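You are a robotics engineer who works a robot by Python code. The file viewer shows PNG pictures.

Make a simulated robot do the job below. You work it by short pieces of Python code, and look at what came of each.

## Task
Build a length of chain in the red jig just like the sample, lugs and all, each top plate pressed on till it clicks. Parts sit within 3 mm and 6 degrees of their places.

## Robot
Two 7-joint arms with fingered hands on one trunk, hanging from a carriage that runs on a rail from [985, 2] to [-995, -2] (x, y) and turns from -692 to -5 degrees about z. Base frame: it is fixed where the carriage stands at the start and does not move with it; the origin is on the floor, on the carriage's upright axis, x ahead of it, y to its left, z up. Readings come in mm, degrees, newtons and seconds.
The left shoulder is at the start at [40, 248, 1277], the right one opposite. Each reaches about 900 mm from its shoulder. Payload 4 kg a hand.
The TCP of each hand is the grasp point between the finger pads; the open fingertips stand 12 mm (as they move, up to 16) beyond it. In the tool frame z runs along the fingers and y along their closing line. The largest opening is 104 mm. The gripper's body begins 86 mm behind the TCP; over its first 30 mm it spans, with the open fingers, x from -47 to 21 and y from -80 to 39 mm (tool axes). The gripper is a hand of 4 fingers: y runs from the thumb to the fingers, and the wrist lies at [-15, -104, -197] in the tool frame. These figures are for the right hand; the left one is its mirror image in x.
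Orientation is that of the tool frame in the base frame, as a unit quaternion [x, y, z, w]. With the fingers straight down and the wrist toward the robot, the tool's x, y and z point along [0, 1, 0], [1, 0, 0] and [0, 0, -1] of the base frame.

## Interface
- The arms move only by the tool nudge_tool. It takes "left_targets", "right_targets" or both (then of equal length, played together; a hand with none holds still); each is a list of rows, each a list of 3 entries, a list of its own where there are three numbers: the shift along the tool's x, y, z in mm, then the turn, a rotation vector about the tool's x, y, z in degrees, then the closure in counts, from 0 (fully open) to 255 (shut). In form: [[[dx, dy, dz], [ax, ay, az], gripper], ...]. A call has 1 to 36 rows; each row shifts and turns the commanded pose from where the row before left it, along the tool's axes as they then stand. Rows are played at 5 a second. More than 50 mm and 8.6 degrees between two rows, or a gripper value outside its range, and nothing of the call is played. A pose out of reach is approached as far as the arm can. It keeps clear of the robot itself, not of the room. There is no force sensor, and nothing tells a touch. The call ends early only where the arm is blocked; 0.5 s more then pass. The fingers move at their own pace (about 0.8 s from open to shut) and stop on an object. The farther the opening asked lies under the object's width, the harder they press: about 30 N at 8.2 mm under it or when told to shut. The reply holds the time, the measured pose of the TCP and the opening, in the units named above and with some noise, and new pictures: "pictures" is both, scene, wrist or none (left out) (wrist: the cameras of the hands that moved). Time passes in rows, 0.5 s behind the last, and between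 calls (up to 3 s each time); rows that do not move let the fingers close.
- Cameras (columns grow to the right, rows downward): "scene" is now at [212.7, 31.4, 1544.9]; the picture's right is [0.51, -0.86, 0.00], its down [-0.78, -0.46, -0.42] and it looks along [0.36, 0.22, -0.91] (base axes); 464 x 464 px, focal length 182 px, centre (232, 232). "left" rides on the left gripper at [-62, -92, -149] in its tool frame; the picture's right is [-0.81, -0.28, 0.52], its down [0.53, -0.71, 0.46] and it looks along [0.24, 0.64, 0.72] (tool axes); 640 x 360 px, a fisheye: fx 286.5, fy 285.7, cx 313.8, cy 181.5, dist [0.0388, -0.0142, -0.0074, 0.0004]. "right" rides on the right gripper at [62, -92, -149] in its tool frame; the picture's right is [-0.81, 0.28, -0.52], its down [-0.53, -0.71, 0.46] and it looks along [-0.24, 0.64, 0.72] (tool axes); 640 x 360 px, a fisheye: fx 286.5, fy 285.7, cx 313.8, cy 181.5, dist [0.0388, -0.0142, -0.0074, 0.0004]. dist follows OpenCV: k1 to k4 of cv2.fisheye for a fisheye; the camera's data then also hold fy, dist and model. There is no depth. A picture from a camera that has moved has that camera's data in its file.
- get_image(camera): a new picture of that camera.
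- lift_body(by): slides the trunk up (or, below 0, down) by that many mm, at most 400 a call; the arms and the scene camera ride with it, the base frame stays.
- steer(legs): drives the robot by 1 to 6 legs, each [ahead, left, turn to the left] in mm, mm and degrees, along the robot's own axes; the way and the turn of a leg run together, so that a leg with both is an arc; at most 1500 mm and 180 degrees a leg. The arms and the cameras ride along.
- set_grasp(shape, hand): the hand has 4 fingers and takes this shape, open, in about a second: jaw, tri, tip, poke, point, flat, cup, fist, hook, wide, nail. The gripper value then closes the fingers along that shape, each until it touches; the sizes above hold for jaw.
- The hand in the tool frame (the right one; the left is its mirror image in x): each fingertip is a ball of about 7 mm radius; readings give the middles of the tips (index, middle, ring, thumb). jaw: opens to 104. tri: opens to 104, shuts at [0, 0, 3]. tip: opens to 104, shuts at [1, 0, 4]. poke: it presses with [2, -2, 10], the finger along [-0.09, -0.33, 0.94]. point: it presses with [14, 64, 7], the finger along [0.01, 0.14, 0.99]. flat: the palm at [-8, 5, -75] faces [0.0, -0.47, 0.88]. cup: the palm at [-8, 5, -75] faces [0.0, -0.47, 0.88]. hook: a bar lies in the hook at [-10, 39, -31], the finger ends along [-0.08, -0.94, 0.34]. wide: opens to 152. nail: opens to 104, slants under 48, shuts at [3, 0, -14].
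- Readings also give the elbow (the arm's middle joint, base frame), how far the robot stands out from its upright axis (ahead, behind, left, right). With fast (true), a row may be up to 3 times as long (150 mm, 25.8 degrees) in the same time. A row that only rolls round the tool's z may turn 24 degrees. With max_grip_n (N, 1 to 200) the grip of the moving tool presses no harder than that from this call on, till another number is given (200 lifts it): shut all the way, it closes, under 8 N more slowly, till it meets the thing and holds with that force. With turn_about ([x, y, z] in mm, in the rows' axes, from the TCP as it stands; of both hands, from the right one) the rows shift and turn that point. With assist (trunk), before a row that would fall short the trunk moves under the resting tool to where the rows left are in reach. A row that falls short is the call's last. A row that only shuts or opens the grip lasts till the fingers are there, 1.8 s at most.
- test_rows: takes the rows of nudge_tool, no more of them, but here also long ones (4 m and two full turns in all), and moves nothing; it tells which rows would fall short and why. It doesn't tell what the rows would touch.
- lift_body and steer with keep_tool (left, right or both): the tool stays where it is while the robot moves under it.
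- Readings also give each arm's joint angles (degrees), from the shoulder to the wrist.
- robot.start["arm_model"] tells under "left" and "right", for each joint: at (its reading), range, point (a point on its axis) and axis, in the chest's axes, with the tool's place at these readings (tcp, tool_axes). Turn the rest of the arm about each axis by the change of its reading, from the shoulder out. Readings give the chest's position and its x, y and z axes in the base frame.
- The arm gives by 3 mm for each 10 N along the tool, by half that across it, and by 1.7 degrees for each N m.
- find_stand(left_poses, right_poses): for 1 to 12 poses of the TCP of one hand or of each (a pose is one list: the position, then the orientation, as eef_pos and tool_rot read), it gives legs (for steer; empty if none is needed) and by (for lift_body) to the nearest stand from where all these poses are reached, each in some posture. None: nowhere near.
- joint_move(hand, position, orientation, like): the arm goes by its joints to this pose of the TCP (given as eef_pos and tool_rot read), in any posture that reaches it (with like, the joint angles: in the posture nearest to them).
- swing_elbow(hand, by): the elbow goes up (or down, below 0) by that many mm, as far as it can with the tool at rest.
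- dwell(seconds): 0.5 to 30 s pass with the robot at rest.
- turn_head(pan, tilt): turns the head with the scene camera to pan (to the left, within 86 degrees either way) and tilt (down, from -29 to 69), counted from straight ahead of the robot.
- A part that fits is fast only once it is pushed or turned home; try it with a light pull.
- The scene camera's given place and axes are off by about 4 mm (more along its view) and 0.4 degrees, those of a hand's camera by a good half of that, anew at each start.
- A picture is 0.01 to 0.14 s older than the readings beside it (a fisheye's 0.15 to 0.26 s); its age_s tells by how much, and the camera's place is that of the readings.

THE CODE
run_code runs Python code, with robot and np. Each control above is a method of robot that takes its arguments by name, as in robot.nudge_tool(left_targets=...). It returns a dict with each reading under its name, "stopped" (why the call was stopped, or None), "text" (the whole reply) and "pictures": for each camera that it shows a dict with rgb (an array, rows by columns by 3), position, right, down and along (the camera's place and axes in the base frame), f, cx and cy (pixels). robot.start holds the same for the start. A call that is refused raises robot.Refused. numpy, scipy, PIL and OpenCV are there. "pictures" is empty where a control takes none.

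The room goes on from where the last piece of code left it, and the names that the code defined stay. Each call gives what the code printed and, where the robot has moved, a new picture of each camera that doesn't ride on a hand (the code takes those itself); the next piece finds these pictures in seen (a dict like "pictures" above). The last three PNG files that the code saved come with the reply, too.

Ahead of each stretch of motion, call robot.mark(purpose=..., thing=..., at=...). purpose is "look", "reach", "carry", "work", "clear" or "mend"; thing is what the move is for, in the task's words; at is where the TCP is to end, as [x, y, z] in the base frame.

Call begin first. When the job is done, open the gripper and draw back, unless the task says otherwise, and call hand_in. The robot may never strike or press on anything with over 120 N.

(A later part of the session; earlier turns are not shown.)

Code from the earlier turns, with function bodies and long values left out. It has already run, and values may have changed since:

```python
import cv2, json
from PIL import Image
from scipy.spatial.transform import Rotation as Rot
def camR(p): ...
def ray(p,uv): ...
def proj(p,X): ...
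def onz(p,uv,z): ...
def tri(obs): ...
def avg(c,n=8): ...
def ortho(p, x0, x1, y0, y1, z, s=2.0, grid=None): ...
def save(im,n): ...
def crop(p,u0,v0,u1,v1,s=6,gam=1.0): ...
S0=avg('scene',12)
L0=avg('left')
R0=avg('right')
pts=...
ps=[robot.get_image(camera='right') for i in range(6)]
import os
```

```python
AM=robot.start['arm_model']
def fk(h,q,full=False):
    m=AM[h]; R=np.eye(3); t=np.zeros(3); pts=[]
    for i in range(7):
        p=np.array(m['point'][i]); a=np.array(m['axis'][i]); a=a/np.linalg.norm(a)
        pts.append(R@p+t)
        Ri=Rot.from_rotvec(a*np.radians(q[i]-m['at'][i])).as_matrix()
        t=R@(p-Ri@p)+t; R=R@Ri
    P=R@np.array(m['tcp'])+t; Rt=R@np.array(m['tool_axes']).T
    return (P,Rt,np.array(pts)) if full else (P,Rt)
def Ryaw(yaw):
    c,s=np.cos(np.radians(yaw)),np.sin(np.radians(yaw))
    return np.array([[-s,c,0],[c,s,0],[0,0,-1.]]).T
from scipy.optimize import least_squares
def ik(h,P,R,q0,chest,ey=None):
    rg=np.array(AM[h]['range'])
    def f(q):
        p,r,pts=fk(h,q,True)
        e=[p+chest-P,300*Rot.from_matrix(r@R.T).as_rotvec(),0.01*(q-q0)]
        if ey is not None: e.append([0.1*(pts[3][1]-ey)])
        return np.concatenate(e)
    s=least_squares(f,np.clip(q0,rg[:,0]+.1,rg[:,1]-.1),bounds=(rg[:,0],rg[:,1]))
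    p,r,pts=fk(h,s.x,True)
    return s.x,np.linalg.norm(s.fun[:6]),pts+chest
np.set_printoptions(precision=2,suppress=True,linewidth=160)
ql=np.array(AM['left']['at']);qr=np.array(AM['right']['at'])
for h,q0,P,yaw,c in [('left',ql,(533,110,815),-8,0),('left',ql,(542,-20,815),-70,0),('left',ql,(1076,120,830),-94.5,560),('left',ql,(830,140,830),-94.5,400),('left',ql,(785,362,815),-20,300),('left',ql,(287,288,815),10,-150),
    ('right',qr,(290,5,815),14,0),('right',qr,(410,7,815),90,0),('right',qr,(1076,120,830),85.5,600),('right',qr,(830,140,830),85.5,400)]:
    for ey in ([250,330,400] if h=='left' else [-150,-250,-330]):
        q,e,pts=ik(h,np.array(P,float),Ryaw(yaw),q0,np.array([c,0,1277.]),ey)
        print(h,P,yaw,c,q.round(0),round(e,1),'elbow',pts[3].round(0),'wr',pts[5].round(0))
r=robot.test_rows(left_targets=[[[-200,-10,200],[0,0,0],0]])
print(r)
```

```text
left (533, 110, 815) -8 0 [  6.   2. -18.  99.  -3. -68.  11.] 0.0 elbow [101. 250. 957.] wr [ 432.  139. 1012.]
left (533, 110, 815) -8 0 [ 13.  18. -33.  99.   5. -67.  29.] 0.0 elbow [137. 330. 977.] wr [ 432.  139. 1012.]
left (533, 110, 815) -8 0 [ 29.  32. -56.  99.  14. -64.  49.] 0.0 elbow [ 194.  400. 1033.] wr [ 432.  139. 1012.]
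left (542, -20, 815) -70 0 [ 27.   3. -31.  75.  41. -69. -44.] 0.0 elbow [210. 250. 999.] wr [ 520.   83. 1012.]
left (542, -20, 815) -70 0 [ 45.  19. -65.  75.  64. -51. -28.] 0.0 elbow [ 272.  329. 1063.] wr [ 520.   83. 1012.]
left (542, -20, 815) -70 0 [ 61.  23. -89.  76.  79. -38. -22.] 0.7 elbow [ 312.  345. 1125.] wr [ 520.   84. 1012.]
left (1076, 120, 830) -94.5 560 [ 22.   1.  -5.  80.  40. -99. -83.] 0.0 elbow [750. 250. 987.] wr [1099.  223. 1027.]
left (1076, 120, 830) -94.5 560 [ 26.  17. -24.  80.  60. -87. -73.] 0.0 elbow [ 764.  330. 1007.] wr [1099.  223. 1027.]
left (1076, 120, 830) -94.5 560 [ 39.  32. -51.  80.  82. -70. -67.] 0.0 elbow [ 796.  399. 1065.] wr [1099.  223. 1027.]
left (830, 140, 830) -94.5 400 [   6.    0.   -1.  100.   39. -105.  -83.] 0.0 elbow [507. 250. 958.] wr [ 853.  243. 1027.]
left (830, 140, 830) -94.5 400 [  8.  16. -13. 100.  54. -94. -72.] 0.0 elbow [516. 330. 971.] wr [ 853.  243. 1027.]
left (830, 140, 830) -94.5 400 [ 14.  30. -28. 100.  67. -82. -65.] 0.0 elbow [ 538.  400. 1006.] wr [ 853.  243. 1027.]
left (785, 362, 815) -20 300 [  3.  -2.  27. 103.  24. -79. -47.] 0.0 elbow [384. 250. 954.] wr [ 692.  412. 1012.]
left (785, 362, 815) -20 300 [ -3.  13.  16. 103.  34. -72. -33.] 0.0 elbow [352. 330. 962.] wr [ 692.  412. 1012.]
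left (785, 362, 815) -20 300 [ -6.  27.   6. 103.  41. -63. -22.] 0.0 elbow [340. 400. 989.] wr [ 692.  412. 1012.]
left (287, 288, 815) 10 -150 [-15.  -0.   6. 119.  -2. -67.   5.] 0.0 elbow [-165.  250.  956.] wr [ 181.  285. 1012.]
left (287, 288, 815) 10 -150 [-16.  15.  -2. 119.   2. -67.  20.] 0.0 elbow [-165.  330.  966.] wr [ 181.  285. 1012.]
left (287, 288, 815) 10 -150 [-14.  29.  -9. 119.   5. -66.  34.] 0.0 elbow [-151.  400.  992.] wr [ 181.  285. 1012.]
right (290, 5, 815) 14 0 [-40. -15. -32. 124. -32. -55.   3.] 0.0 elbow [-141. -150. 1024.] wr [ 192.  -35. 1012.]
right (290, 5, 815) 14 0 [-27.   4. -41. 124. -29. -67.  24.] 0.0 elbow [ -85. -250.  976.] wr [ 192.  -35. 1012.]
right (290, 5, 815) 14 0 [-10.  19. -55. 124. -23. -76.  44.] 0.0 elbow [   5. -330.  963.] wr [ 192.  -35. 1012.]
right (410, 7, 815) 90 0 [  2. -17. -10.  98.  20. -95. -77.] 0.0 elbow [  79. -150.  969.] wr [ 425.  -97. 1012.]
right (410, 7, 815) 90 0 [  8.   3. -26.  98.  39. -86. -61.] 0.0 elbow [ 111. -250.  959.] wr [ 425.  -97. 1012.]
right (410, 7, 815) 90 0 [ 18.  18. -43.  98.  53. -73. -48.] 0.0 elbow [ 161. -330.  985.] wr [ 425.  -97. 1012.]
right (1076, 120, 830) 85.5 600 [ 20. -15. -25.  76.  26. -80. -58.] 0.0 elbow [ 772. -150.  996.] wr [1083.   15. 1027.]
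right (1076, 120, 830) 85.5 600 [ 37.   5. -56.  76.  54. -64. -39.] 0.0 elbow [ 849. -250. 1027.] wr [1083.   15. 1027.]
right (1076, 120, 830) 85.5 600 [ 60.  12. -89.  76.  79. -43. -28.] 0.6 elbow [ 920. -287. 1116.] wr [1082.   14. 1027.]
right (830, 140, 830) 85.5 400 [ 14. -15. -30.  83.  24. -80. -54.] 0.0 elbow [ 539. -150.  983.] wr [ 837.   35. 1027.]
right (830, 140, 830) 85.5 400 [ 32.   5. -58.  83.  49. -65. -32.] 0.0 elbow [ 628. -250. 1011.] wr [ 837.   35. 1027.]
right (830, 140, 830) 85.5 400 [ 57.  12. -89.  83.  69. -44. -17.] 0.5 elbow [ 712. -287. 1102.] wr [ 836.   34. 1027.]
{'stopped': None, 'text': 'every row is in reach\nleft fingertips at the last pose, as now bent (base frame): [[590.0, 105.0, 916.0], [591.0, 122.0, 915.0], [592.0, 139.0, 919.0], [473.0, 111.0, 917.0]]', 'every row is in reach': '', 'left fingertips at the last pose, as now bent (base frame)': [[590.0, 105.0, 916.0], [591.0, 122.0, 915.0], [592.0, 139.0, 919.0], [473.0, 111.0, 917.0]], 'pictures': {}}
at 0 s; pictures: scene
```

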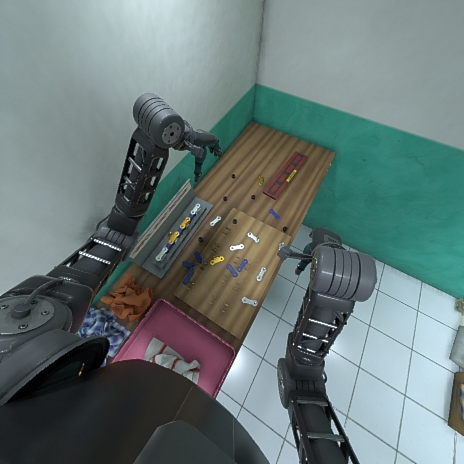

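```python
a=robot.get_image(camera='right')['pictures']['right']['rgb'].astype(float);b=robot.get_image(camera='right')['pictures']['right']['rgb'].astype(float)
print('frame noise',(a-b).std())
from scipy.spatial.transform import Slerp
from scipy.interpolate import PchipInterpolator
ST={'last':robot.start}
CMD={h:[np.array(robot.start[h+'_eef_pos'],float),Ryaw(0)] for h in ['left','right']}
GR={'left':0,'right':0}
LOG=[]
def meas(h,r=None):
    r=r or ST['last']
    return np.array(r[h+'_eef_pos'],float),Rot.from_quat(r[h+'_tool_rot']).as_matrix()
def yawof(R): return np.degrees(np.arctan2(R[1,1],R[0,1]))
def dense(h,wps,rad=25):
    # wps: list of (P,R,grip); returns a dense path with rounded corners
    P=[CMD[h][0]]+[np.array(w[0],float) for w in wps]; R=[CMD[h][1]]+[w[1] for w in wps]; G=[GR[h]]+[w[2] for w in wps]
    rv=[np.zeros(3)]
    y=[yawof(R[0])]
    Ps=[];Rs=[];Gs=[]
    for i in range(len(wps)):
        ang=np.degrees(Rot.from_matrix(R[i].T@R[i+1]).magnitude())
        n=max(2,int(max(np.linalg.norm(P[i+1]-P[i]),ang*5.5)*2))
        t=np.arange(n)/n
        Ps.append(P[i]+t[:,None]*(P[i+1]-P[i])); Rs.append(Slerp([0,1],Rot.from_matrix([R[i],R[i+1]]))(t).as_quat()); Gs.append(G[i]+t*(G[i+1]-G[i]))
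    Ps=np.vstack(Ps+[P[-1][None]]);Rs=np.vstack(Rs+[Rot.from_matrix(R[-1]).as_quat()[None]]);Gs=np.concatenate(Gs+[[G[-1]]])
    if rad>0 and len(wps)>1:
        N=len(Ps);C=np.vstack([np.zeros(3),np.cumsum(Ps,0)]);Q=Ps.copy()
        for i in range(N):
            k=int(min(rad*2,i*0.7,(N-1-i)*0.7)); Q[i]=(C[i+k+1]-C[i-k])/(2*k+1)
        Ps=Q
    return Ps,Rs,Gs
def sample(D,n):
    Ps,Rs,Gs=D;N=len(Ps)
    u=np.arange(1,n+1)/n
    if n>=4:
        w=np.minimum(1,np.minimum(np.arange(n)+1.2,n-np.arange(n)-0.1)/2.2);u=np.cumsum(w)/w.sum()
    idx=np.round(u*(N-1)).astype(int)
    return [(Ps[i],Rot.from_quat(Rs[i]).as_matrix(),Gs[i]) for i in idx]
def torows(h,poses):
    P,R=CMD[h];rows=[]
    for p,r,g in poses:
        rows.append([(R.T@(p-P)).round(3).tolist(),np.degrees(Rot.from_matrix(R.T@r).as_rotvec()).round(4).tolist(),int(round(g))]);P,R=p,r
    return rows
def okrows(rows,step): return all(np.linalg.norm(r[0])<=step and np.linalg.norm(r[1])<=8.4 for r in rows)
def report(r,hs):
    for h in hs:
        p,R=meas(h,r); e=np.degrees(Rot.from_matrix(R@CMD[h][1].T).as_rotvec())
        print(h,'t',r['t'],'pos',p,'err',p-CMD[h][0],'yaw %.1f'%yawof(R),'rerr',e,'gap',r[h+'_finger_gap'],'elb',r[h+'_elbow'],'q',r[h+'_joint angles'])
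    if r['stopped']: print('STOPPED',r['stopped'],r['text'])
def play(poses,**kw):
    args={h+'_targets':torows(h,ps) for h,ps in poses.items()}
    r=robot.nudge_tool(**args,pictures='none',**kw)
    for h,ps in poses.items(): CMD[h]=[np.array(ps[-1][0],float),ps[-1][1]];GR[h]=int(round(ps[-1][2]))
    ST['last']=r;LOG.append((r,{h:[CMD[h][0].copy(),CMD[h][1].copy()] for h in CMD}))
    report(r,poses.keys());return r
def plan(step=45,rad=25,nmin=1,**W):
    D={h:dense(h,w,rad) for h,w in W.items()}
    for n in range(nmin,37):
        poses={h:sample(D[h],n) for h in D}
        if all(okrows(torows(h,poses[h]),step) for h in D): return poses
    raise Exception('too long')
def go(step=45,rad=25,nmin=1,kw={},**W): return play(plan(step,rad,nmin,**W),**kw)
def simelbow(h,poses,q,chest):
    out=[]
    for p,r,g in poses:
        q,e,pts=ik(h,p,r,q,chest);out.append((pts[3].round(0).tolist(),round(e,1)))
    return out,q
CMD['left'][0]+= [0,0,70]
ps=plan(left=[((533,110,900),Ryaw(-8),180)])
print(simelbow('left',ps['left'],ql,np.array([0,0,1347.])))
CMD['left'][0]-= [0,0,70]
```

```text
frame noise 3.337042338437748
([([207.0, 412.0, 1120.0], np.float64(0.0)), ([194.0, 404.0, 1106.0], np.float64(0.0)), ([181.0, 395.0, 1093.0], np.float64(0.0)), ([170.0, 386.0, 1082.0], np.float64(0.0)), ([160.0, 377.0, 1072.0], np.float64(0.0)), ([151.0, 366.0, 1064.0], np.float64(0.0)), ([145.0, 355.0, 1057.0], np.float64(0.0)), ([140.0, 342.0, 1051.0], np.float64(0.0)), ([137.0, 331.0, 1047.0], np.float64(0.0)), ([136.0, 325.0, 1045.0], np.float64(0.0))], array([ 12.85,  16.43, -31.24, 101.2 ,   4.88, -69.81,  26.93]))
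at 0 s; pictures: none, as the robot has not moved
```

```python
def body(fn,**kw):
    r0=ST['last']; r=fn(**kw); ST['last']=r
    print(r['text']); return r
robot.mark(purpose='reach',thing='pin plates',at=[533,110,815])
r=body(robot.lift_body,by=70)
for h in CMD: CMD[h][0]=CMD[h][0]+[0,0,70]
r=robot.set_grasp(shape='nail',hand='left');r=robot.set_grasp(shape='nail',hand='right');ST['last']=r
print(r['text'])
L1=avg('left');R1=avg('right')
ps=plan(left=[((533,110,890),Ryaw(-8),180)],right=[((290,5,890),Ryaw(14),180)])
print(robot.test_rows(left_targets=torows('left',ps['left']),right_targets=torows('right',ps['right']))['text'])
save(np.vstack([L1['rgb'],R1['rgb']]),'a.png')
for p in (L1,R1): print(p['position'],p['along'])
```

```text
t: 1.4
left_eef_pos: [540.5, 310.7, 1188.3]
left_tool_rot: [0.707, 0.707, -0.001, 0.0]
left_finger_gap: 103.8
left_shape: jaw
left_fingertips: [[-6.6, 58.1, 3.1], [10.9, 59.6, 4.0], [27.7, 60.0, 0.0], [-0.2, -58.4, 1.6]]
left_joint angles: [32.1, 31.7, -4.5, 117.0, 32.4, -105.9, 18.0]
left_elbow: [210.5, 417.8, 1125.9]
right_eef_pos: [455.2, -66.4, 1142.2]
right_tool_rot: [0.707, 0.708, -0.001, -0.001]
right_finger_gap: 103.6
right_shape: jaw
right_fingertips: [[6.1, 57.9, 3.3], [-11.4, 59.2, 3.9], [-28.0, 58.8, -0.2], [0.3, -59.1, 1.7]]
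right_joint angles: [19.6, -7.7, -27.6, 127.9, -16.1, -114.8, 17.9]
right_elbow: [172.1, -189.3, 1056.5]
trunk travel left (down, up): [-469.0, 294.0]
robot x, y, heading: [0.7, 0.4, -0.1]
stands out: [617.0, 94.0, 492.0, 312.0]
chest position: [-0.3, 0.8, 1346.7]
chest axes: [[1.0, 0.0, -0.0001], [0.0, 1.0, 0.0], [0.0001, 0.0, 1.0]]
head pan, tilt: [30.8, 64.9]
t: 3.3
left_eef_pos: [541.6, 310.2, 1188.8]
left_tool_rot: [0.707, 0.707, -0.001, 0.0]
left_finger_gap: 98.0
left_shape: nail
left_fingertips: [[0.3, 57.3, 1.4], [8.7, -3.8, -46.4], [24.7, -6.6, -54.6], [-0.6, -60.8, 2.4]]
left_joint angles: [32.2, 31.7, -4.5, 117.0, 32.4, -105.9, 18.0]
left_elbow: [209.7, 417.9, 1127.7]
right_eef_pos: [454.1, -66.3, 1142.5]
right_tool_rot: [0.707, 0.708, -0.001, -0.001]
right_finger_gap: 103.3
right_shape: nail
right_fingertips: [[0.8, 58.3, 2.9], [-9.1, -2.8, -43.1], [-24.9, -6.8, -51.0], [0.3, -59.1, 1.7]]
right_joint angles: [19.7, -7.7, -27.6, 128.0, -16.1, -114.9, 17.9]
right_elbow: [172.1, -189.3, 1056.5]
trunk travel left (down, up): [-469.0, 294.0]
robot x, y, heading: [0.7, 0.4, -0.1]
stands out: [608.0, 94.0, 492.0, 312.0]
chest position: [-0.2, 0.8, 1346.7]
chest axes: [[1.0, 0.0, 0.0], [0.0, 1.0, 0.0], [0.0, 0.0, 1.0]]
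head pan, tilt: [30.8, 64.9]
every row is in reach
left fingertips at the last pose, as now bent (base frame): [[589.0, 103.0, 888.0], [529.0, 120.0, 937.0], [528.0, 137.0, 945.0], [472.0, 119.0, 888.0]]
right fingertips at the last pose, as now bent (base frame): [[347.0, 21.0, 889.0], [289.0, -4.0, 938.0], [290.0, -20.0, 946.0], [232.0, -9.0, 889.0]]
[ 449.2  248.8 1339.2] [ 0.64  0.24 -0.72]
[ 361.6   -4.3 1292. ] [ 0.65 -0.24 -0.72]
at 6 s; pictures: scene, a.png
```

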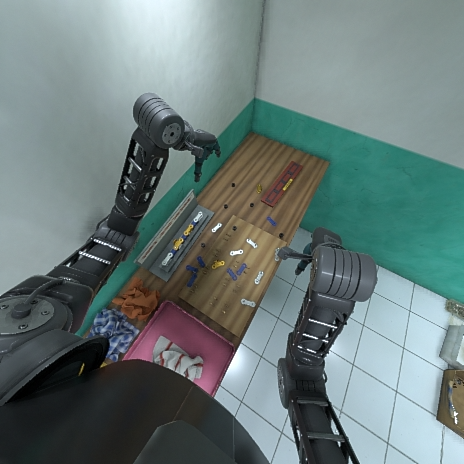

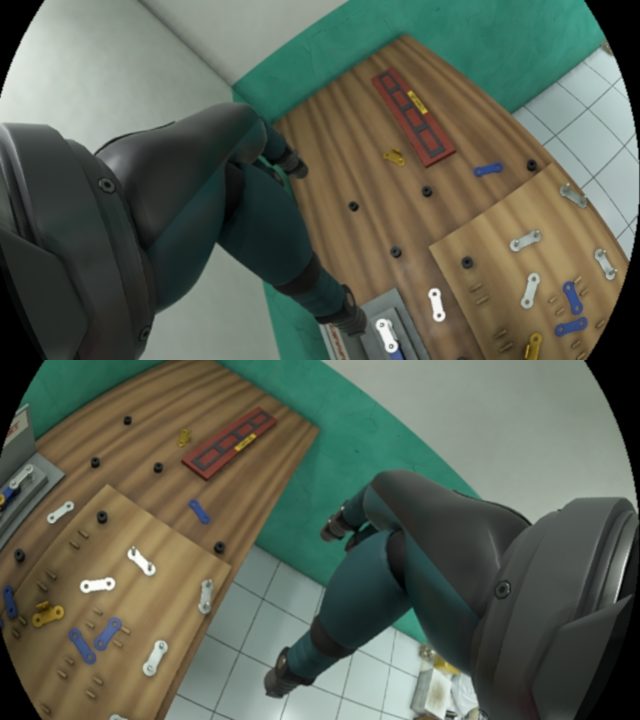

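```python
CMD['left'][0]=np.array([541.4,310.5,1188.9]);CMD['right'][0]=np.array([454.5,-66.1,1142.5])
r=go(left=[((533,110,890),Ryaw(-8),180)],right=[((290,5,890),Ryaw(14),180)])
print(r['text'])
VIEWS={'left':[L0,L1],'right':[R0,R1]}
def look(h,n=6):
    p=avg(h,n);p['h']=h;p['cmd']=[CMD[h][0].copy(),CMD[h][1].copy()];p['meas']=meas(h);p['id']=len(VIEWS[h]);p['rd']=ST['last'];VIEWS[h].append(p);return p
L=look('left');R=look('right')
save(crop(L,0,0,640,360,2.2),'a.png');save(crop(R,0,0,640,360,2.2),'b.png')
for p in (L,R):
    P_,R_=p['meas'];print(R_.T@(p['position']-P_),(R_.T@camR(p)).round(4))
```

```text
left t 10.2 pos [532.1 110.  888.8] err [-0.9  0.  -1.2] yaw -7.9 rerr [0.   0.   0.13] gap 33.9 elb [131.6, 322.7, 1045.6] q [12.2, 15.9, -31.4, 99.9, 3.9, -68.4, 27.0]
right t 10.2 pos [289.7   4.  891.3] err [-0.3 -1.   1.3] yaw 13.7 rerr [-0.18  0.14 -0.28] gap 33.3 elb [30.4, -340.6, 1032.8] q [-5.0, 21.4, -59.0, 124.6, -20.9, -78.9, 48.3]
t: 10.2
left_eef_pos: [532.1, 110.0, 888.8]
left_tool_rot: [0.754, 0.657, 0.0, 0.0]
left_finger_gap: 33.9
left_shape: nail
left_fingertips: [[-2.1, 22.1, -14.0], [8.7, -3.8, -46.4], [24.7, -6.6, -54.6], [-1.6, -23.2, -15.2]]
left_joint angles: [12.2, 15.9, -31.4, 99.9, 3.9, -68.4, 27.0]
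left_elbow: [131.6, 322.7, 1045.6]
right_eef_pos: [289.7, 4.0, 891.3]
right_tool_rot: [0.618, 0.787, -0.002, 0.0]
right_finger_gap: 33.3
right_shape: nail
right_fingertips: [[2.2, 23.3, -13.6], [-8.8, -3.7, -46.8], [-24.1, -7.1, -54.3], [2.4, -24.2, -14.6]]
right_joint angles: [-5.0, 21.4, -59.0, 124.6, -20.9, -78.9, 48.3]
right_elbow: [30.4, -340.6, 1032.8]
left joints allow a turn about the tool's z of: [200.0, -60.0]
right joints allow a turn about the tool's z of: [70.0, -160.0]
trunk travel left (down, up): [-469.0, 294.0]
robot x, y, heading: [0.7, 0.4, -0.1]
stands out: [595.0, 94.0, 395.0, 414.0]
chest position: [-0.2, 0.8, 1347.0]
chest axes: [[1.0, 0.0, 0.0], [0.0, 1.0, 0.0], [0.0, 0.0, 1.0]]
head pan, tilt: [30.8, 64.9]
[ -63.39  -91.28 -151.9 ] [[-0.81  0.54  0.25]
 [-0.28 -0.71  0.64]
 [ 0.52  0.45  0.72]]
[  62.51  -93.2  -149.76] [[-0.81 -0.53 -0.24]
 [ 0.28 -0.71  0.64]
 [-0.52  0.45  0.73]]
at 10 s; pictures: scene, a.png, b.png
```

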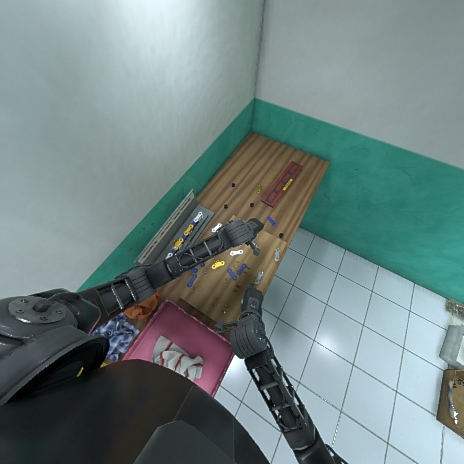

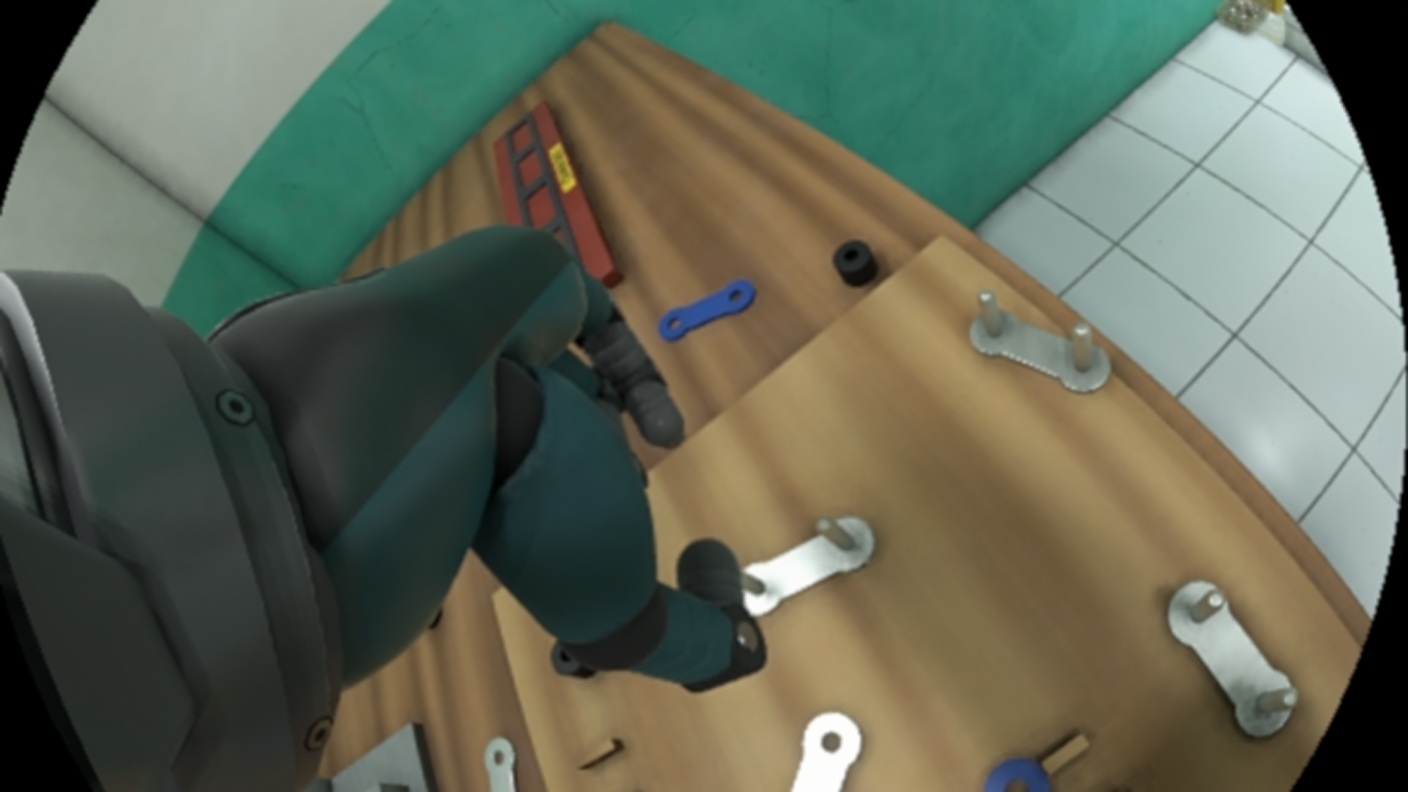

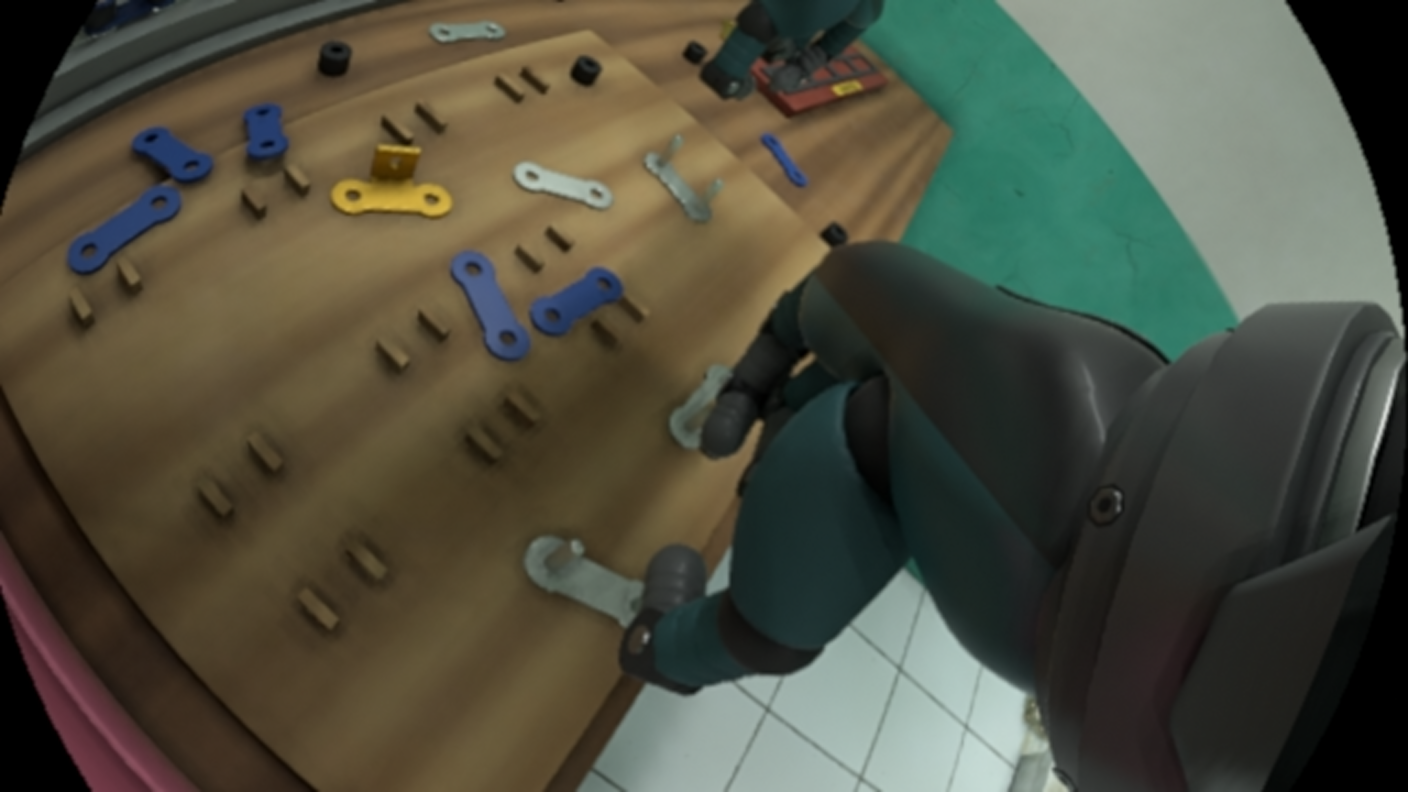

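```python
save(crop(L,420,100,620,350,5,0.9),'a.png');save(crop(R,20,30,320,180,5,0.8),'b.png')
save(np.hstack([crop(L,270,130,410,320,5,0.7),crop(R,220,130,360,320,5,0.7)]),'c.png')
```

```text
at 10 s; pictures: a.png, b.png, c.png
```

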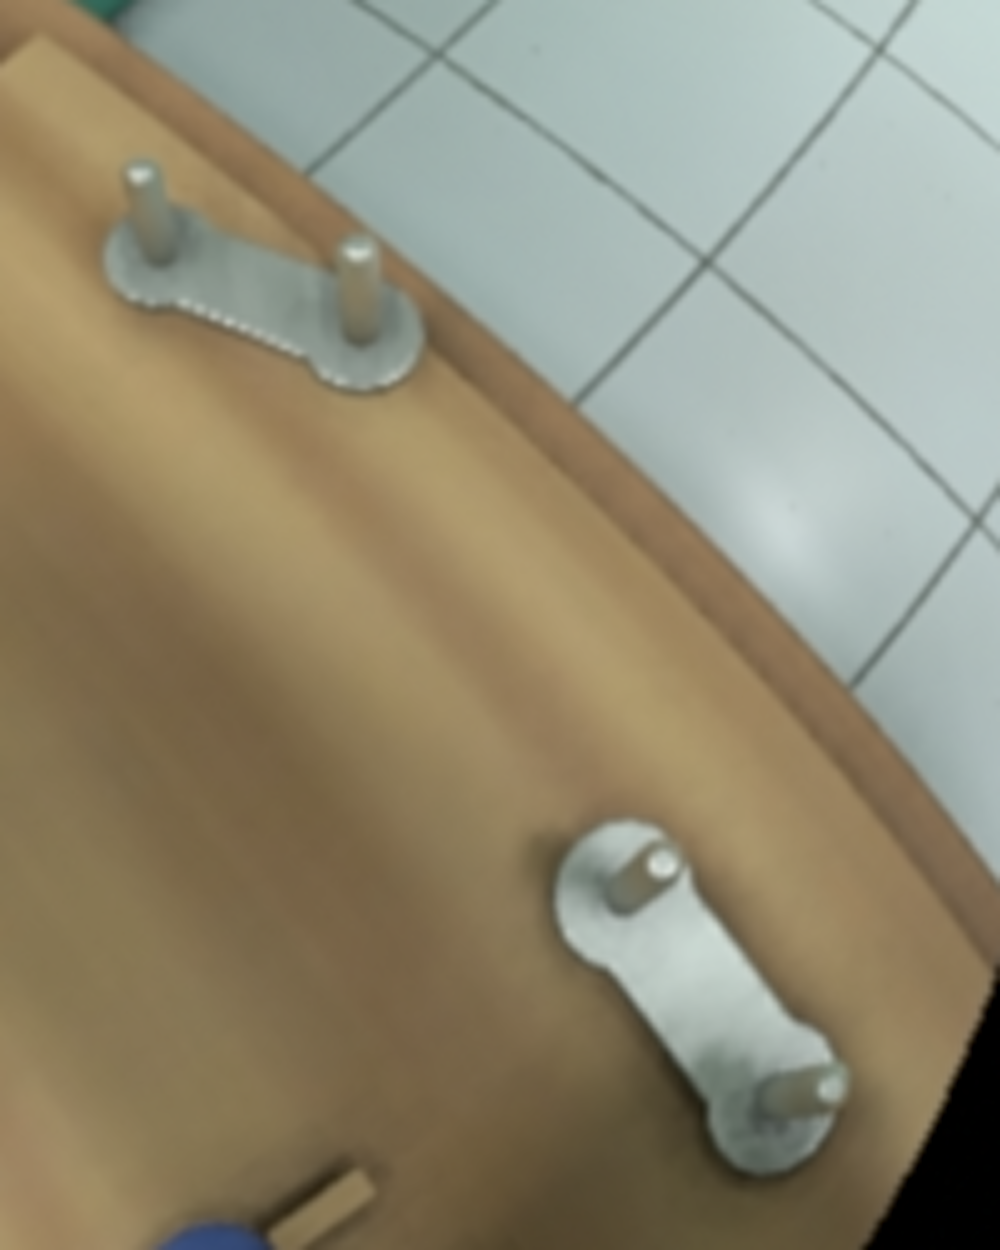

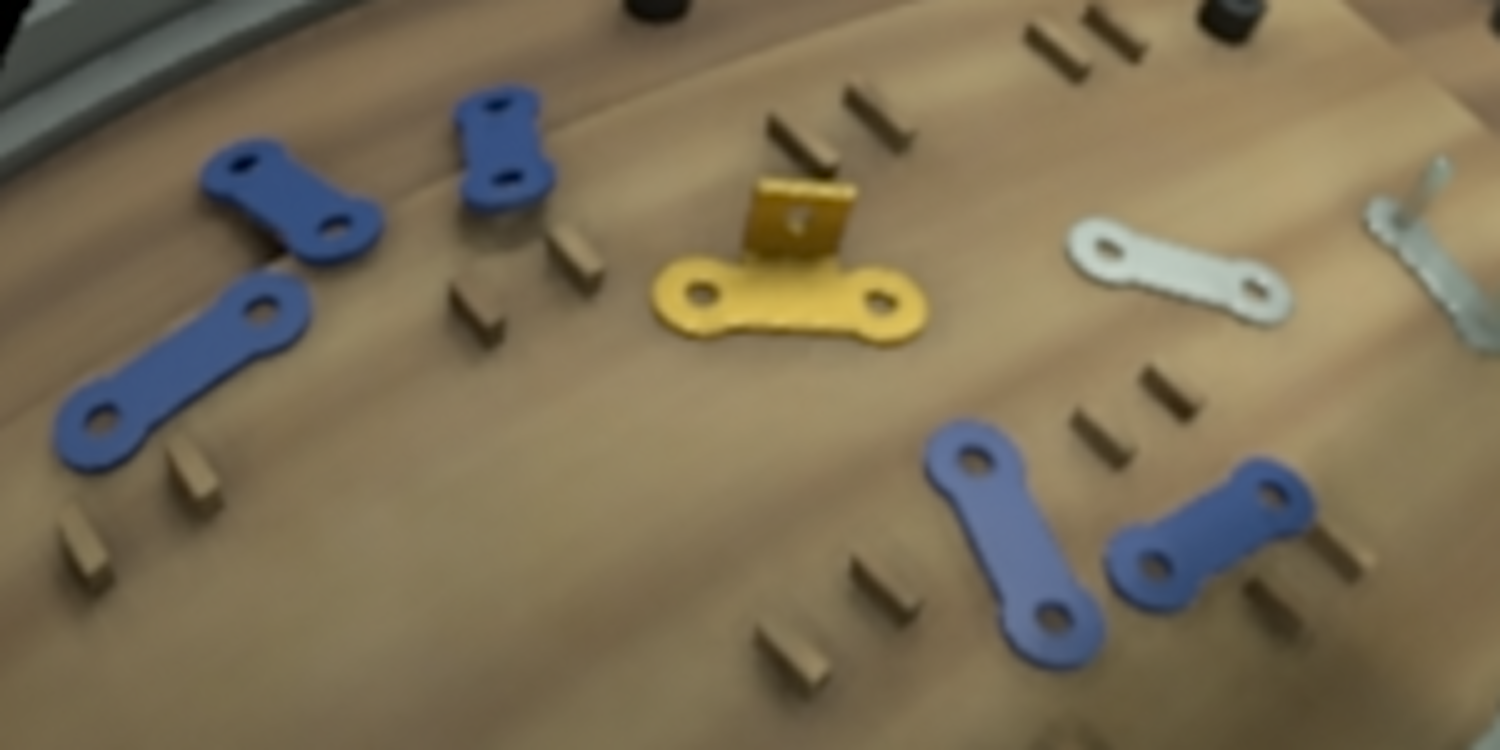

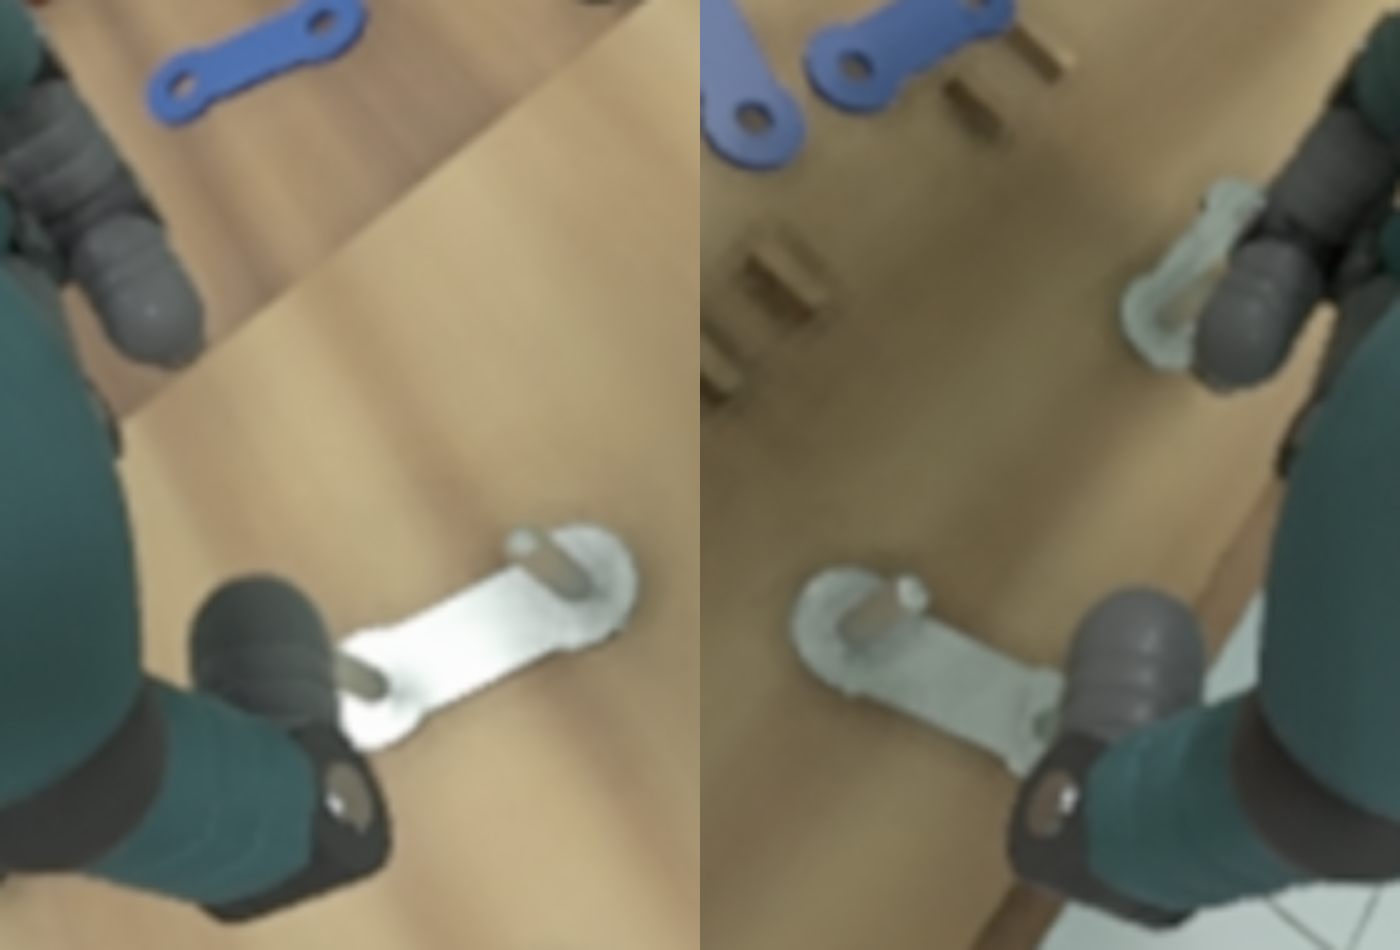

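```python
from scipy import ndimage as ndi
from scipy.sparse import lil_matrix
for h in VIEWS:
    for i,p in enumerate(VIEWS[h]): p['h']=h;p['id']=i
G={}
G['mount_left']=np.zeros(6);G['mount_right']=np.zeros(6)
G['zs']=np.array([808.,812.,0.])   # table, board, none
# shape: 1,p,R,w,r,t,H
G['sh_blue']=np.array([1,40,10.2,7.2,4.,2.,0]);G['sh_top']=np.array([1,40,10.5,7.5,3.5,2.,0]);G['sh_pin']=np.array([1,40,10.5,7.5,3.,2.,26]);G['sh_rol']=np.array([1,0,9.5,0,4,14,0.])
OBJ={}
def addobj(n,typ,x,y,a,s,dz=0): OBJ[n]={'typ':typ,'s':s};G[n]=np.array([x,y,dz,a,0,0.],float)
for n,t,x,y,a,s in [('pA','pin',290,3,104,1),('pB','pin',410,5,0,1),('pC','pin',544,-20,20,1),('pD','pin',535,108,82,1),
 ('b1','blue',248,254,4,1),('b2','blue',287,283,100,1),('b3','blue',337,270,62,1),('b4','blue',360,113,68,1),('b5','blue',401,88,-6,1),('b6','blue',692,81,68,0),
 ('t1','top',457,146,-48,1),('t2','top',520,294,-13,0),('g1','lug',364,187,-35,1),('g2','lug',840,228,205,0),
 ('r1','rol',405,298,0,0),('r2','rol',645,319,0,0),('r3','rol',786,358,0,0),('r4','rol',559,217,0,1),('r5','rol',722,208,0,0),('r6','rol',643,5,0,0)]: addobj(n,t,x,y,a,s)
def shkey(n): t=OBJ[n]['typ']; return 'sh_top' if t=='lug' else 'sh_'+t
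def opose(n):
    g=G[n];return np.array([g[0],g[1],g[2]+G['zs'][OBJ[n]['s']]]),Rot.from_euler('ZYX',g[3:6],degrees=True).as_matrix()
def vkey(p): return 'v_%s%d'%(p['h'],p['id'])
def cam(p):
    R=camR(p); 
    if 'R0' not in p: u,_,vt=np.linalg.svd(R);p['R0']=u@vt
    R=p['R0'];m=G['mount_'+p['h']];v=G.setdefault(vkey(p),np.zeros(6))
    pos=p['position']+R@m[:3]+v[:3]; R=Rot.from_rotvec(np.radians(v[3:])).as_matrix()@R@Rot.from_rotvec(np.radians(m[3:])).as_matrix()
    q={k:p[k] for k in ('f','fy','cx','cy','dist','model','rgb')};q['position']=pos;q['right'],q['down'],q['along']=R.T
    return q
def contour(n,cpos):
    # returns M (N,3,7), normals (N,3), tags
    typ=OBJ[n]['typ'];sh=G[shkey(n)];P,R=opose(n);c=R.T@(cpos-P);Ms=[];Ns=[];Ts=[]
    def add(M,nr,tag,zf=0.25):
        X=M@sh
        facing=np.dot(nr[:2],c[:2]-X[:2])>0
        M[2,5]=zf if facing else 1.
        Ms.append(M);Ns.append(nr);Ts.append(tag)
    if typ=='rol':
        for a in np.radians(np.arange(0,360,12)):
            nr=np.array([np.cos(a),np.sin(a),0]);M=np.zeros((3,7));M[:,2]=nr;add(M,nr,0,0.)
        a0=np.arctan2(c[1],c[0]);da=np.arccos(sh[2]/max(np.hypot(c[0],c[1]),sh[2]+.1))
        for a in (a0+da,a0-da):
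            for f in (.25,.5,.75):
                nr=np.array([np.cos(a),np.sin(a),0]);M=np.zeros((3,7));M[:,2]=nr;M[2,5]=f;Ms.append(M);Ns.append(nr);Ts.append(0)
    else:
        for sx in (-1,1):
            for a in np.radians(np.arange(-120,121,12)):
                nr=np.array([sx*np.cos(a),np.sin(a),0]);M=np.zeros((3,7));M[0,1]=sx/2;M[:,2]=nr;add(M,nr,0)
            if typ!='pin':
                for a in np.radians(np.arange(0,360,24)):
                    nr=np.array([np.cos(a),np.sin(a),0]);M=np.zeros((3,7));M[0,1]=sx/2;M[:,4]=nr;add(M,-nr,1,0.6)
            if typ=='lug' and sx==1: continue
            for x in np.arange(-10,10.1,2.5):
                nr=np.array([0,sx,0.]);M=np.zeros((3,7));M[0,0]=x;M[1,3]=sx;add(M,nr,0)
    return np.array(Ms),np.array(Ns),np.array(Ts)
def handmask(p):
    if 'mask' not in p:
        im=p['rgb'];g=cv2.GaussianBlur(im,(0,0),1);r,gg,b=g[...,0],g[...,1],g[...,2]
        m=(g.max(2)<115)&(r<gg*1.12+3)&(b<gg*1.25+5)
        m=ndi.binary_opening(m,iterations=2)
        lab,nl=ndi.label(m);sz=ndi.sum(m,lab,range(1,nl+1))
        m=np.isin(lab,1+np.where(sz>5000)[0])
        vv,uu=np.mgrid[:360,:640];m|=np.hypot(uu-p['cx'],vv-p['cy'])>318
        p['mask']=ndi.binary_dilation(ndi.binary_closing(m,iterations=3)|m,iterations=3)
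    return p['mask']
def search(p,uv,n2,rng,thr=4,feat=None):
    s=np.arange(-rng-1,rng+1.01,0.25);t2=np.stack([-n2[:,1],n2[:,0]],1);acc=0
    im=p['rgb'] if feat is None else feat
    for dt in (-.7,0,.7):
        q=uv[:,None]+s[None,:,None]*n2[:,None]+dt*t2[:,None]
        acc=acc+cv2.remap(im.astype(np.float32),q[...,0].astype(np.float32),q[...,1].astype(np.float32),cv2.INTER_CUBIC)/3
    if acc.ndim==2: acc=acc[...,None]
    g=np.linalg.norm(acc[:,4:]-acc[:,:-4],axis=2);g=ndi.gaussian_filter1d(g,1,axis=1);s=s[2:-2]
    w=np.exp(-0.5*(s/(rng*1.0))**2)
    pk=(g[:,1:-1]>=g[:,:-2])&(g[:,1:-1]>=g[:,2:]);sc=np.where(pk,(g*w)[:,1:-1],0);k=sc.argmax(1)+1;i=np.arange(len(k))
    a,b,c=g[i,k-1],g[i,k],g[i,k+1];d=s[k]+0.25*0.5*(a-c)/np.minimum(a-2*b+c,-1e-6)
    return d,(sc.max(1)>0)&(b>thr),b
def observe(p,n,rng=3,usemask=True,excl=None):
    q=cam(p);M,N,T=contour(n,q['position']);P,R=opose(n);X=(M@G[shkey(n)])@R.T+P
    uv=proj(q,X)
    if OBJ[n]['typ']=='jig': tan=np.cross(N,[0,0,1.])
    else: tan=np.cross(N,[0,0,1.]); 
    if OBJ[n]['typ']=='rol': tan[-6:]=[0,0,1]
    t2=proj(q,X+0.2*tan@R.T)-uv;t2/=np.linalg.norm(t2,axis=1)[:,None];n2=np.stack([-t2[:,1],t2[:,0]],1)
    n2*=np.sign(((proj(q,X+0.2*N@R.T)-uv)*n2).sum(1))[:,None]
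    ok=(uv[:,0]>4)&(uv[:,0]<635)&(uv[:,1]>4)&(uv[:,1]<355)&((X-q['position'])@q['along']>0)
    if usemask: ok&=~handmask(p)[np.clip(uv[:,1].round().astype(int),0,359),np.clip(uv[:,0].round().astype(int),0,639)]
    if excl is not None: ok&=~excl(M@G[shkey(n)],uv,T)
    if ok.sum()<8: return None
    d,ok2,st=search(p,uv[ok],n2[ok],rng)
    if ok2.sum()<8: return None
    return {'p':p,'n':n,'M':M[ok][ok2],'uv':(uv[ok]+d[:,None]*n2[ok])[ok2],'n2':n2[ok][ok2],'T':T[ok][ok2],'w':1.}
def ores(o,q=None):
    q=q or cam(o['p']);P,R=opose(o['n']);u=proj(q,(o['M']@G[shkey(o['n'])])@R.T+P)
    e=((o['uv']-u)*o['n2']).sum(1)
    if o.get('bias',True): e=e-np.clip(e,-1.2,1.2).sum()/(len(e)+12)
    return e*o['w']
def solve(obs,free,iters=6,sig=0.6,extra=None):
    # free: {key:(idx,prior mean or None,sigma)}
    keys=[(k,i) for k,(idx,mu,sg) in free.items() for i in idx]
    mu=np.concatenate([(G[k][list(idx)] if m is None else np.broadcast_to(m,len(idx))) for k,(idx,m,sg) in free.items()]);sg=np.concatenate([np.broadcast_to(s,len(idx)) for k,(idx,m,s) in free.items()]).astype(float)
    deps=[{o['n'],shkey(o['n']),'zs','mount_'+o['p']['h'],vkey(o['p'])} for o in obs]
    for it in range(iters):
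        x=np.array([G[k][i] for k,i in keys]);H=np.diag(1/sg**2);g=(x-mu)/sg**2
        for o,dp in zip(obs,deps):
            q=cam(o['p']);e=ores(o,q);js=[j for j,(k,i) in enumerate(keys) if k in dp]
            if not js: continue
            J=np.zeros((len(e),len(js)))
            for c,j in enumerate(js):
                k,i=keys[j];G[k][i]+=1e-3;J[:,c]=(ores(o,None if k[:2] in('v_','mo') else q)-e)/1e-3;G[k][i]-=1e-3
            w=1/(1+(e/0.5)**2)/sig**2
            H[np.ix_(js,js)]+=J.T@(J*w[:,None]);g[js]+=J.T@(w*e)
        if extra:
            e=extra();J=np.zeros((len(e),len(keys)))
            for j,(k,i) in enumerate(keys): G[k][i]+=1e-3;J[:,j]=(extra()-e)/1e-3;G[k][i]-=1e-3
            H+=J.T@J;g+=J.T@e
        dx=-np.linalg.solve(H,g)
        for (k,i),d in zip(keys,dx): G[k][i]+=d
    C=np.sqrt(np.diag(np.linalg.inv(H)));return {k:np.array([c for (kk,i),c in zip(keys,C) if kk==k]) for k in free}
def draw(p,names,box=None,s=3,obs=None,gam=0.8):
    q=cam(p)
    if box is None:
        uv=np.vstack([proj(q,(contour(n,q['position'])[0]@G[shkey(n)])@opose(n)[1].T+opose(n)[0]) for n in names])
        box=[int(max(0,uv[:,0].min()-25)),int(max(0,uv[:,1].min()-30)),int(min(640,uv[:,0].max()+25)),int(min(360,uv[:,1].max()+20))]
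    im=crop(p,*box,s,gam).copy()
    def pt(u,c,r=1): cv2.circle(im,(int(((u[0]-box[0]+.5)*s-.5)*16),int(((u[1]-box[1]+.5)*s-.5)*16)),int(r*16),c,-1,cv2.LINE_AA,4)
    for n in names:
        P,R=opose(n);sh=G[shkey(n)];X=(contour(n,q['position'])[0]@sh)@R.T+P
        if ((X-q['position'])@q['along']).min()<=0: continue
        for u in proj(q,X): pt(u,(255,0,0),1 if s>2.5 else .6)
        if OBJ[n]['typ']=='pin':
            for sx in(-1,1): pt(proj(q,P+R@[sx*sh[1]/2,0,sh[6]]),(255,0,255),1.5)
    for o in obs or []:
        if o and o['p'] is p:
            for u in o['uv']: pt(u,(0,255,0),.6)
    return im
def tile(ims,cols):
    H=max(i.shape[0] for i in ims);W=max(i.shape[1] for i in ims);rows=(len(ims)+cols-1)//cols
    o=np.zeros((H*rows,W*cols,3),np.uint8)
    for k,i in enumerate(ims): o[k//cols*H:k//cols*H+i.shape[0],k%cols*W:k%cols*W+i.shape[1]]=i
    return o
allv=VIEWS['left']+VIEWS['right']
save(tile([draw(p,list(OBJ),[0,0,640,360],2) for p in VIEWS['left'][::2]],1),'a.png')
save(tile([draw(p,list(OBJ),[0,0,640,360],2) for p in VIEWS['right'][::2]],1),'b.png')
```

```text
at 10 s; pictures: a.png, b.png
```

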